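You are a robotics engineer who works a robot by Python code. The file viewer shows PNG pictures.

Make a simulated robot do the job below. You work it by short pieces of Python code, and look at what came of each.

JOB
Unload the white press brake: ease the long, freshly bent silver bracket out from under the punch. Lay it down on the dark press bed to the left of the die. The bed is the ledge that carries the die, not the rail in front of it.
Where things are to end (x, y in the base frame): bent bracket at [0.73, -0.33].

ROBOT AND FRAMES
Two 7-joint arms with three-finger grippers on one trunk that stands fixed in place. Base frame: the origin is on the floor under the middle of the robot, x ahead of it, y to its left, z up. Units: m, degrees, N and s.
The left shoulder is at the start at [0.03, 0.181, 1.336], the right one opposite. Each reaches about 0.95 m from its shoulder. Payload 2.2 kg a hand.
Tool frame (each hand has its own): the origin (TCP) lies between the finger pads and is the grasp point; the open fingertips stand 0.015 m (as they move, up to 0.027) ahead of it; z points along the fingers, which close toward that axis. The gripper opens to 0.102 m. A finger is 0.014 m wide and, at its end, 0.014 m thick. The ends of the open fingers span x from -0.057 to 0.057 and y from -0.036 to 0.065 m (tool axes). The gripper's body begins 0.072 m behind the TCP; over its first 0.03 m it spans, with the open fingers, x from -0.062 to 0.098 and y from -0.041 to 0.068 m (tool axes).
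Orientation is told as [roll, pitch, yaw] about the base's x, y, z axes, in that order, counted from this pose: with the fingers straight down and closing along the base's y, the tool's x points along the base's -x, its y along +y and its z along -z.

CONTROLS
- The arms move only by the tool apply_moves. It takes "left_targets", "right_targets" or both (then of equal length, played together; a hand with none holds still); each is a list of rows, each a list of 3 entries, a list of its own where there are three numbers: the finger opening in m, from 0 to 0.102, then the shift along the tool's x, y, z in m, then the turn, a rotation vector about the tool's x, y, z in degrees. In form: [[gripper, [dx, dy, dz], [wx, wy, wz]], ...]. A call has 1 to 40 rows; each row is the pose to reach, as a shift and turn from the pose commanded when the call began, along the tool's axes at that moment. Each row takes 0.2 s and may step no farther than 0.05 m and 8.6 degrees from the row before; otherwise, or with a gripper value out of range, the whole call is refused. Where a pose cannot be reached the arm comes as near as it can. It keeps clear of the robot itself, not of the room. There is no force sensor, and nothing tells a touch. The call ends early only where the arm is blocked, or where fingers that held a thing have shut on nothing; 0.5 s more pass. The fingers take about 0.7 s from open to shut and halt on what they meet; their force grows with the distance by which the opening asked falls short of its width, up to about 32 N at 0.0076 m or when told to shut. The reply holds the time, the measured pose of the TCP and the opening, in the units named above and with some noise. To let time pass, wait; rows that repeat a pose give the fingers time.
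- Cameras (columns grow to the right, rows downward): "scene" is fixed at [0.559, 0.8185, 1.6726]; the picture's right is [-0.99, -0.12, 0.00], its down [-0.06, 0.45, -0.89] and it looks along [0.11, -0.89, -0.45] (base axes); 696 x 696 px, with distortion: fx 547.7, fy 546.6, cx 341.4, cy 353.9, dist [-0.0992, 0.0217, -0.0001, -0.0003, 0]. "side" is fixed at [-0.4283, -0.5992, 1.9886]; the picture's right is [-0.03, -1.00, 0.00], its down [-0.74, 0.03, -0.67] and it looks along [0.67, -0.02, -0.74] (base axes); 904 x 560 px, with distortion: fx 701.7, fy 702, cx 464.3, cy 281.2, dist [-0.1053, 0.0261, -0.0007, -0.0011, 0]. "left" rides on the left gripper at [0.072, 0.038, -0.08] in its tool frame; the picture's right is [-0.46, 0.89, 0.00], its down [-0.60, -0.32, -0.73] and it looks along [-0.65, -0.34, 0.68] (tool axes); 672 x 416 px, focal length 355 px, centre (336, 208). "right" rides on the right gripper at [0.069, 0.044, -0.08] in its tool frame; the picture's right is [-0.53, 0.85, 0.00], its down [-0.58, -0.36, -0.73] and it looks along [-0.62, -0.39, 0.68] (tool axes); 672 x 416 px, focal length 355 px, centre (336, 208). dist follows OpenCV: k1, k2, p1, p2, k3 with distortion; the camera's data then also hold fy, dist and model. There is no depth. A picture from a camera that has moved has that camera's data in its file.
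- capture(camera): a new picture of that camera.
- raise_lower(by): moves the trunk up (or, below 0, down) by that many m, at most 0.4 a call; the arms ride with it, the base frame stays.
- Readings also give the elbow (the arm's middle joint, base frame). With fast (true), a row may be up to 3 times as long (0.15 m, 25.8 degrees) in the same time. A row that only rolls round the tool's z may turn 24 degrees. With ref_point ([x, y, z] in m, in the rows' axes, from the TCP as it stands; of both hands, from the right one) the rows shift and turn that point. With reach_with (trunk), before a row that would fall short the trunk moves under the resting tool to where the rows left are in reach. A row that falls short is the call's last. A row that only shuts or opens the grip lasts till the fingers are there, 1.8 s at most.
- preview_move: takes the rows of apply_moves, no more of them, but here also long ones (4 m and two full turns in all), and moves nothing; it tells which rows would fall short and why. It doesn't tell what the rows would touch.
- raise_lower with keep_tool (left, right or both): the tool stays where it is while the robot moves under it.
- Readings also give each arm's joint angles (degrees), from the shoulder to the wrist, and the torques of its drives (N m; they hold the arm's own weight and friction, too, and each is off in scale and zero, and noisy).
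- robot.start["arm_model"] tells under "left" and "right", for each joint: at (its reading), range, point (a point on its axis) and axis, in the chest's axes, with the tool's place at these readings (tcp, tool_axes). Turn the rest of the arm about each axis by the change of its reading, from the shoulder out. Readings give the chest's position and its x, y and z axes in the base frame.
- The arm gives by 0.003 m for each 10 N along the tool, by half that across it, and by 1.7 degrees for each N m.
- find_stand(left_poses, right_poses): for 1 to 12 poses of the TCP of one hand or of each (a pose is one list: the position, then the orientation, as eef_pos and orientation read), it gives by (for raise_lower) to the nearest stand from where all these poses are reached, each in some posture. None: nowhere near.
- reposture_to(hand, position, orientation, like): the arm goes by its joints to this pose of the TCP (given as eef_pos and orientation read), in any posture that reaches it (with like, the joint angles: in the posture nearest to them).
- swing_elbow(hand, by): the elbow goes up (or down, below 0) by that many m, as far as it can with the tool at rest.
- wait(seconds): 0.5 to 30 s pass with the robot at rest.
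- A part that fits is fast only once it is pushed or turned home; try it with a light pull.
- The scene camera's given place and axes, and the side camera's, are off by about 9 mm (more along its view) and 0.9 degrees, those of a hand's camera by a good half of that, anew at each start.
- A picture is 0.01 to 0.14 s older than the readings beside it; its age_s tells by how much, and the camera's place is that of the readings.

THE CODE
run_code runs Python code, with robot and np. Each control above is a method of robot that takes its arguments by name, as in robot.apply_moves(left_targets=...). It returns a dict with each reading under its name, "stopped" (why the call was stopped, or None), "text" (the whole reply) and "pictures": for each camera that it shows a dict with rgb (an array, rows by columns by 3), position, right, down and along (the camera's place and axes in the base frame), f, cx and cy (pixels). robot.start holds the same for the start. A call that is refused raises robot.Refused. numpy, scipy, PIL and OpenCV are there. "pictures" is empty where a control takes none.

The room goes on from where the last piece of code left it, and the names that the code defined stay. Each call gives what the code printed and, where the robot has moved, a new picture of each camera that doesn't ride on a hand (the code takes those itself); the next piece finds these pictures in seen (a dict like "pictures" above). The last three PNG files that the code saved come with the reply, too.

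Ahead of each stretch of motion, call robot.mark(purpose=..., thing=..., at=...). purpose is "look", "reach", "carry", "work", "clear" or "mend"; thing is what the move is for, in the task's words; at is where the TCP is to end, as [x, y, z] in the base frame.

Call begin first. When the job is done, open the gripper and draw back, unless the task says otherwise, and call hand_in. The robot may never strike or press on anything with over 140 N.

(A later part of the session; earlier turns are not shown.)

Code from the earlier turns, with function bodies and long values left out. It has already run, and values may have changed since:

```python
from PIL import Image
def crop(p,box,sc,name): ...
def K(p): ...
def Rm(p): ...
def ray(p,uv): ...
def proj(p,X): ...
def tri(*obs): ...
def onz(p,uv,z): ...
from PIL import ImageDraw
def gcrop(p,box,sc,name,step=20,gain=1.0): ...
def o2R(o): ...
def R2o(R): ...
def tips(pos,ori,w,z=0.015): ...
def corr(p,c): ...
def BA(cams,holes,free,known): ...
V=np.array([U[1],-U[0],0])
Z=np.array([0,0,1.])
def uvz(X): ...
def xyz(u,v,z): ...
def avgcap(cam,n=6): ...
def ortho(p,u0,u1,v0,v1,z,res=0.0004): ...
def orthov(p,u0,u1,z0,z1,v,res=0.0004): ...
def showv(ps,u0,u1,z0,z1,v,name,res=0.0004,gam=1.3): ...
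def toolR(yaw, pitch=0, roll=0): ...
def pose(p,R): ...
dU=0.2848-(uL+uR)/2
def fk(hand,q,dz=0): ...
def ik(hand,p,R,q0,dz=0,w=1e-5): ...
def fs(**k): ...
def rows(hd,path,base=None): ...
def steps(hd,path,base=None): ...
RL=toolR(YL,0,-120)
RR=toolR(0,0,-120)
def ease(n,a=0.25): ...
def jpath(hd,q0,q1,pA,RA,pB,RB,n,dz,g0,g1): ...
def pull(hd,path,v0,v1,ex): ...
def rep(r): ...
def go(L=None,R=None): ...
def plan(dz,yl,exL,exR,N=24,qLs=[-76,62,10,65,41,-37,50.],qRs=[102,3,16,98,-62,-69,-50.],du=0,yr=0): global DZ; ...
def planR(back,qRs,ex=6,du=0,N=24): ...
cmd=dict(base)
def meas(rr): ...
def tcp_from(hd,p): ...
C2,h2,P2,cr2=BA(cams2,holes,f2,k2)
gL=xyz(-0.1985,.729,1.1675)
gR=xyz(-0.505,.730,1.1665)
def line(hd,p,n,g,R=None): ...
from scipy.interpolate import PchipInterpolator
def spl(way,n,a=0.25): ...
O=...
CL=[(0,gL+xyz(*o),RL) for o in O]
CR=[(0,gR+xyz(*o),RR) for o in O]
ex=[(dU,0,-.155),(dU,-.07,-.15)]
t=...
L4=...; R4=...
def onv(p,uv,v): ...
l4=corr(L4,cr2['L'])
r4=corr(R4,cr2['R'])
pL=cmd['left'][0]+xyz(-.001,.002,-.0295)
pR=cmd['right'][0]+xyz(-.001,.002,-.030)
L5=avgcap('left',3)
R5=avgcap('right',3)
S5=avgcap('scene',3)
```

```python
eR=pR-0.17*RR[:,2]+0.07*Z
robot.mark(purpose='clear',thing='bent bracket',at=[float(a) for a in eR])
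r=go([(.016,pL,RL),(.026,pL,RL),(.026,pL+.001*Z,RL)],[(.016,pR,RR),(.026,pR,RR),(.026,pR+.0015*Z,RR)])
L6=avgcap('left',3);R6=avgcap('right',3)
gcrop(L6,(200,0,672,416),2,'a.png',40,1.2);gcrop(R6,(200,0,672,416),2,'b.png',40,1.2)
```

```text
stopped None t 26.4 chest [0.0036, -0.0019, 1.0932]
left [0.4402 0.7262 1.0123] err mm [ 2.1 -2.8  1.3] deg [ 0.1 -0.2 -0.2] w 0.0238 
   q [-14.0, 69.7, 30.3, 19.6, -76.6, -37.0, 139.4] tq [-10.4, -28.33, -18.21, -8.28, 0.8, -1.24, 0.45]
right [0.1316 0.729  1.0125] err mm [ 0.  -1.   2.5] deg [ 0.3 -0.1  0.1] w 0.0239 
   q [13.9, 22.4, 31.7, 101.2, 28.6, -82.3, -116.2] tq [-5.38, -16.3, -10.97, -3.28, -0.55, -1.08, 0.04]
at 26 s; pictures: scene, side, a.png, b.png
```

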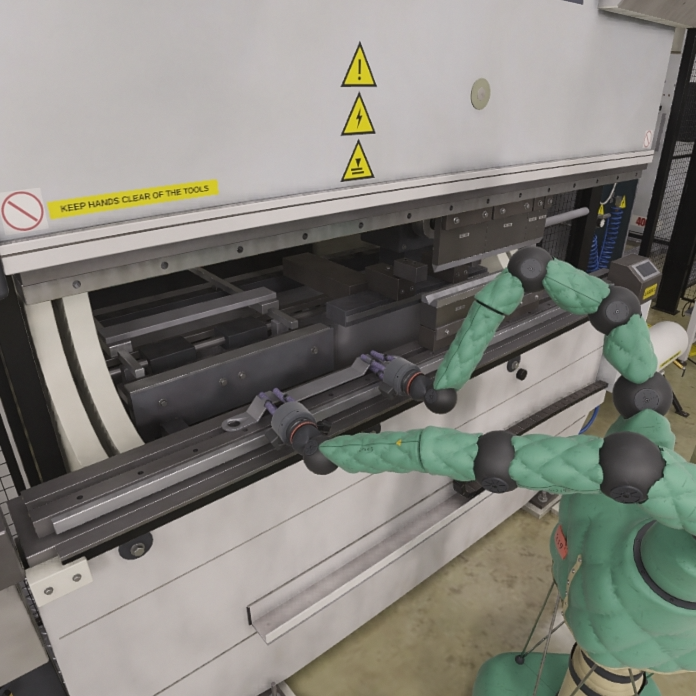

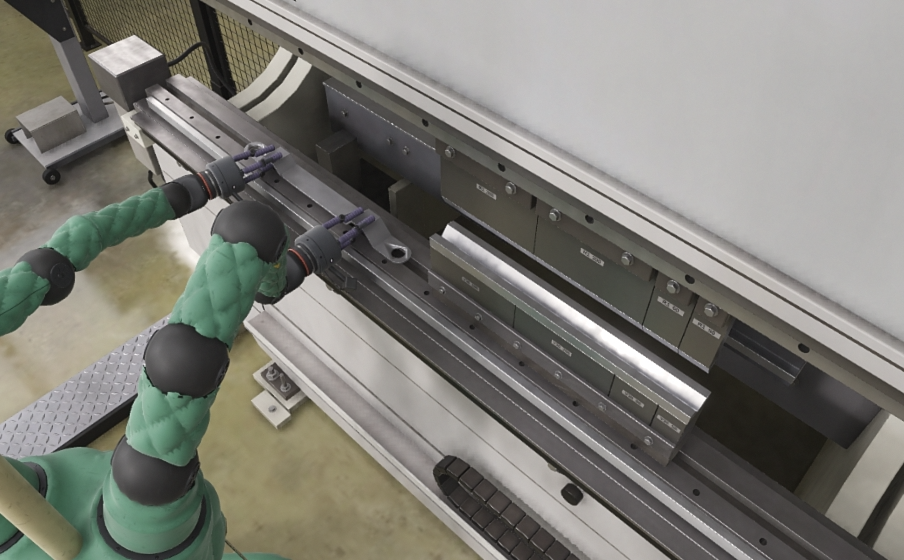

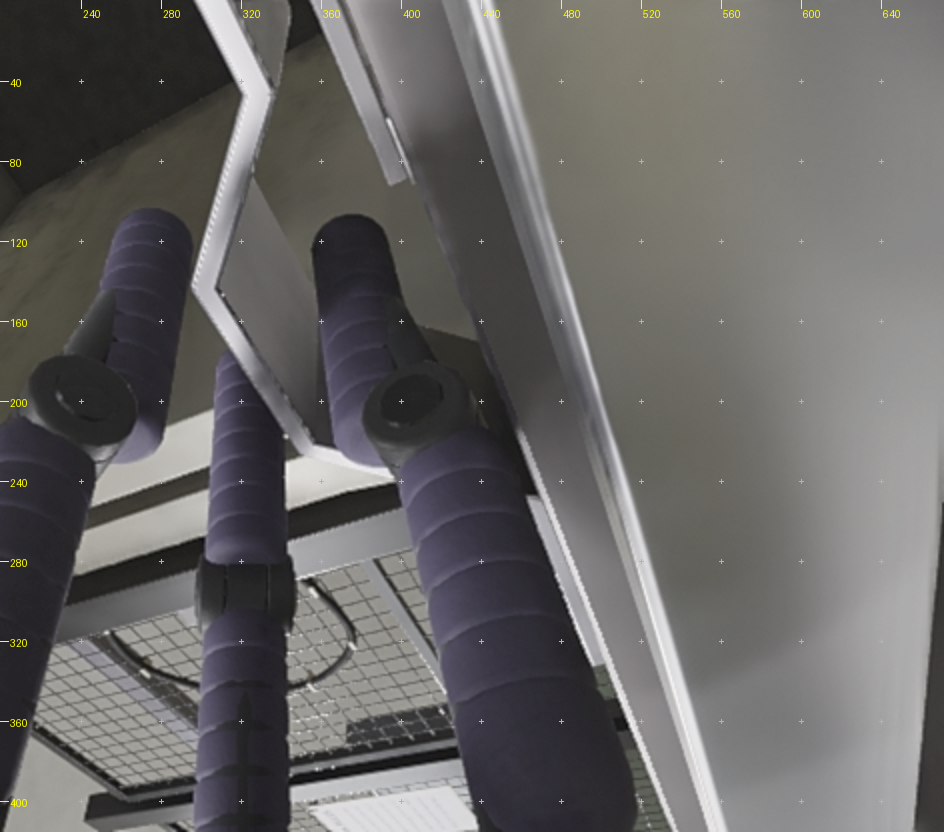

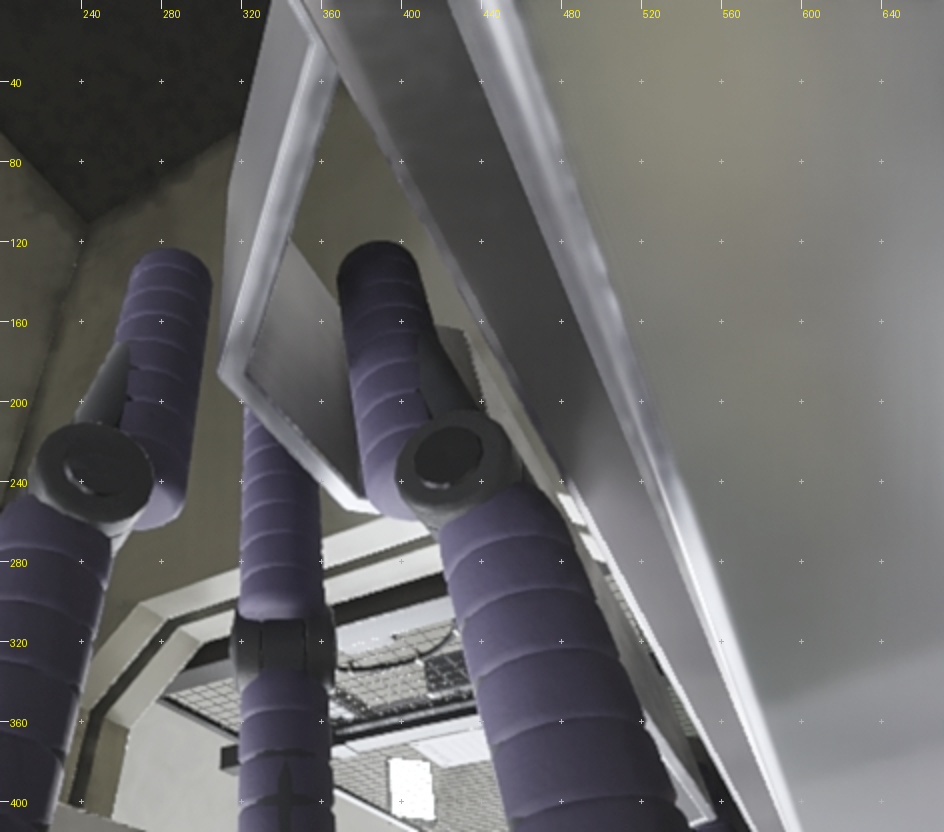

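```python
O=spl([(0,0),(.025,.001),(.05,.002),(.10,.03),(.17,.08)],12,0.4)
def outp(hd):
    p,R=cmd[hd];return [(float(np.interp(b,[.085,.165],[.026,.1])),p-b*R[:,2]+z*Z,R) for b,z in O]
EL,ER=outp('left'),outp('right')
t=robot.preview_move(left_targets=rows('left',EL),right_targets=rows('right',ER))['text'];print(t)
if 'every row' in t:
    robot.mark(purpose='clear',thing='bent bracket',at=[float(a) for a in ER[-1][1]])
    r=go(EL,ER)
    S7=corr(avgcap('scene',4),cr2['S']);D7=corr(avgcap('side',4),cr2['D'])
    out=[]
    for p in(S7,D7):
        a=ortho(p,-0.05,0.62,0.66,0.86,0.979,0.0005);a=(255*(a/255.)**(1/1.4)).astype(np.uint8);im=Image.fromarray(a);d=ImageDraw.Draw(im)
        x,y=(0.2848+.05)/.0005,(0.86-.7488)/.0005;d.line([(x-8,y),(x+8,y)],fill='red');d.line([(x,y-8),(x,y+8)],fill='red');out.append(np.array(im))
    Image.fromarray(np.vstack(out)).save('a.png')
    gcrop(S7,(200,300,500,480),4,'c.png',20,1.4)
```

```text
every row is in reach
stopped None t 30.0 chest [0.0043, -0.0008, 1.0929]
left [0.463  0.558  1.0924] err mm [ 1.3 -2.6  1.4] deg [ 0.1 -0.1  0. ] w 0.0982 
   q [-6.6, 21.4, 61.4, 45.3, -73.2, -45.1, 129.3] tq [-8.11, -20.55, -18.05, -7.73, 0.75, -1.43, 0.47]
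right [0.1314 0.5578 1.0914] err mm [-0.2 -2.2  1.4] deg [ 0.1 -0.2 -0.3] w 0.0979 
   q [-7.6, 3.4, 36.3, 123.6, 49.2, -93.4, -117.4] tq [-3.54, -9.6, -9.07, -3.4, -0.56, -1.08, -0.01]
at 30 s; pictures: scene, side, a.png, c.png
```

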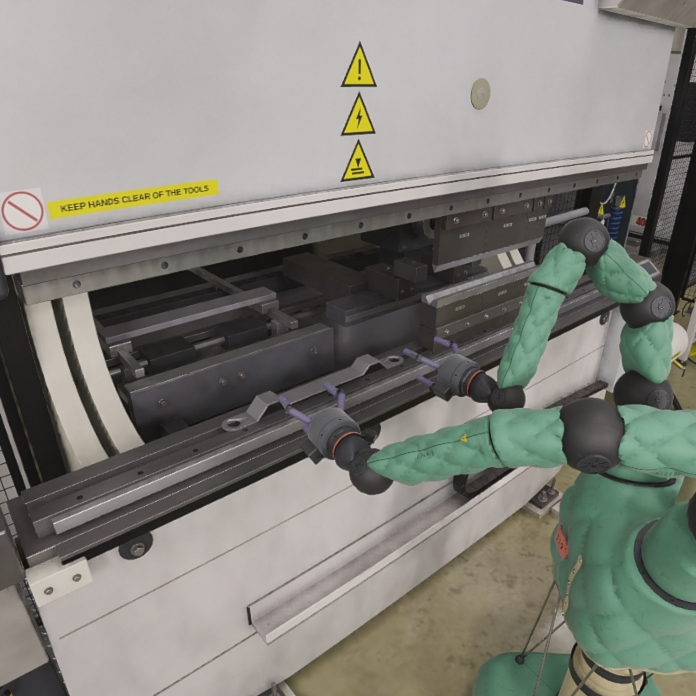

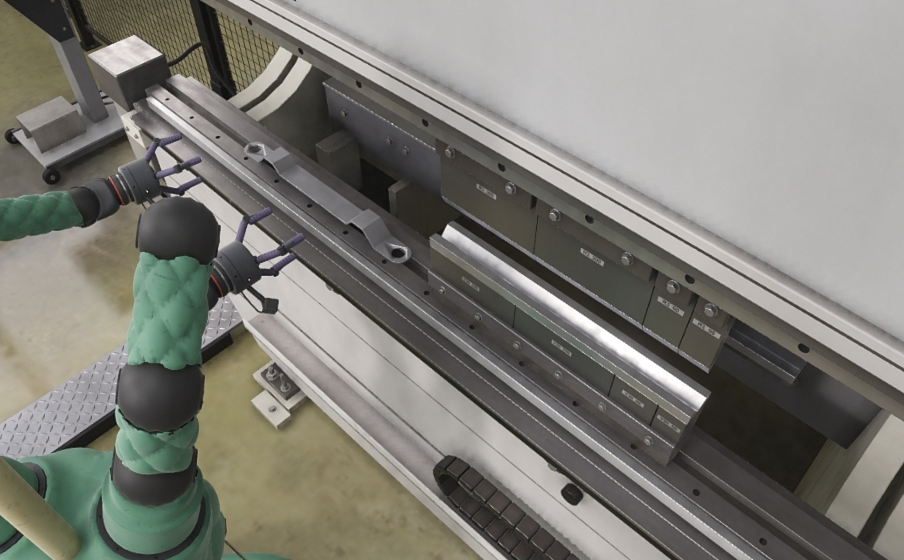

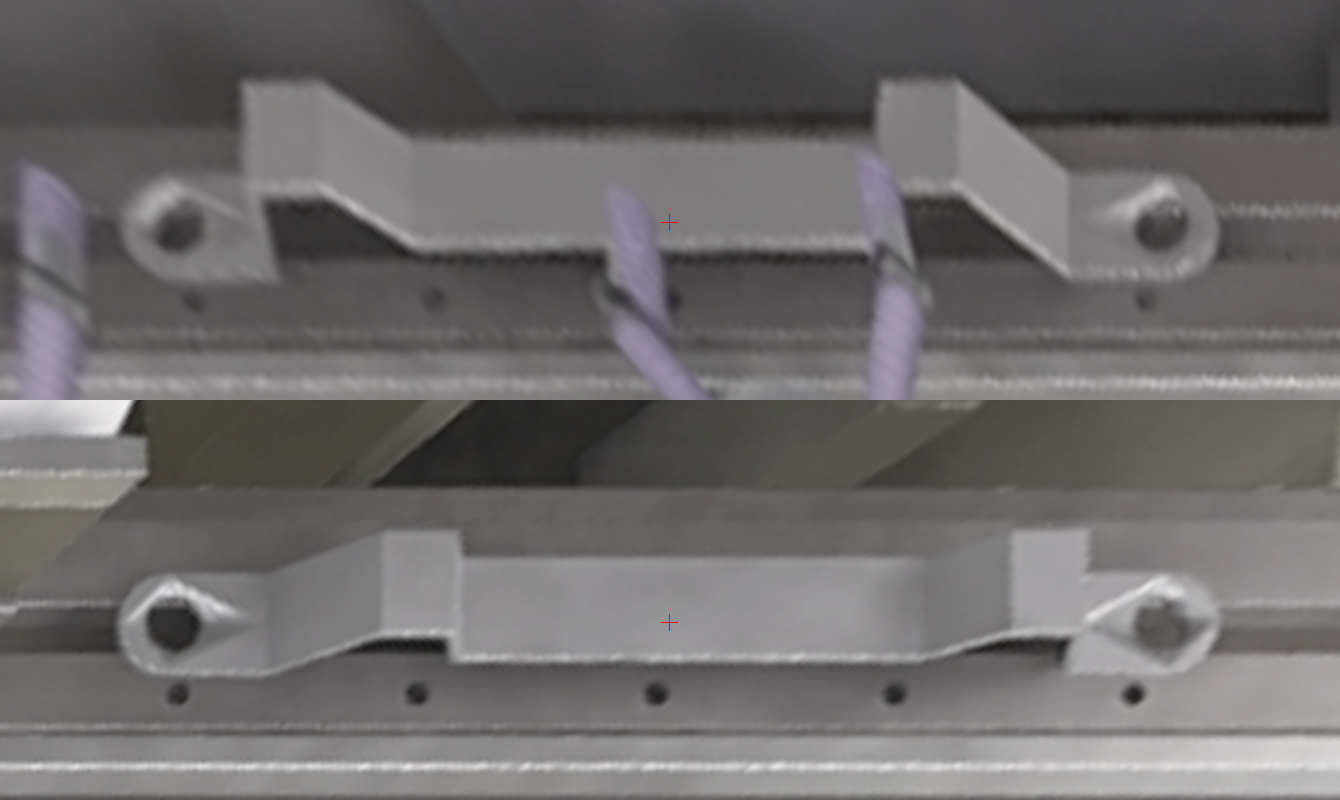

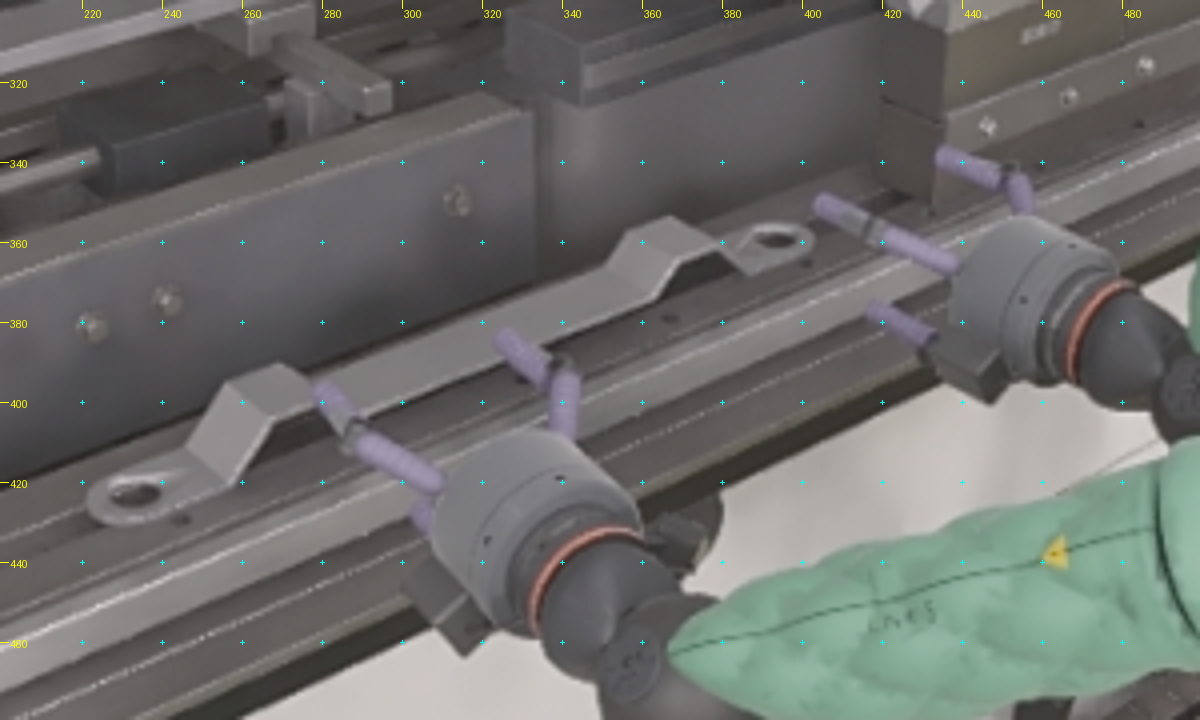

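Request:
hand_in()

```text
Handed in.
```

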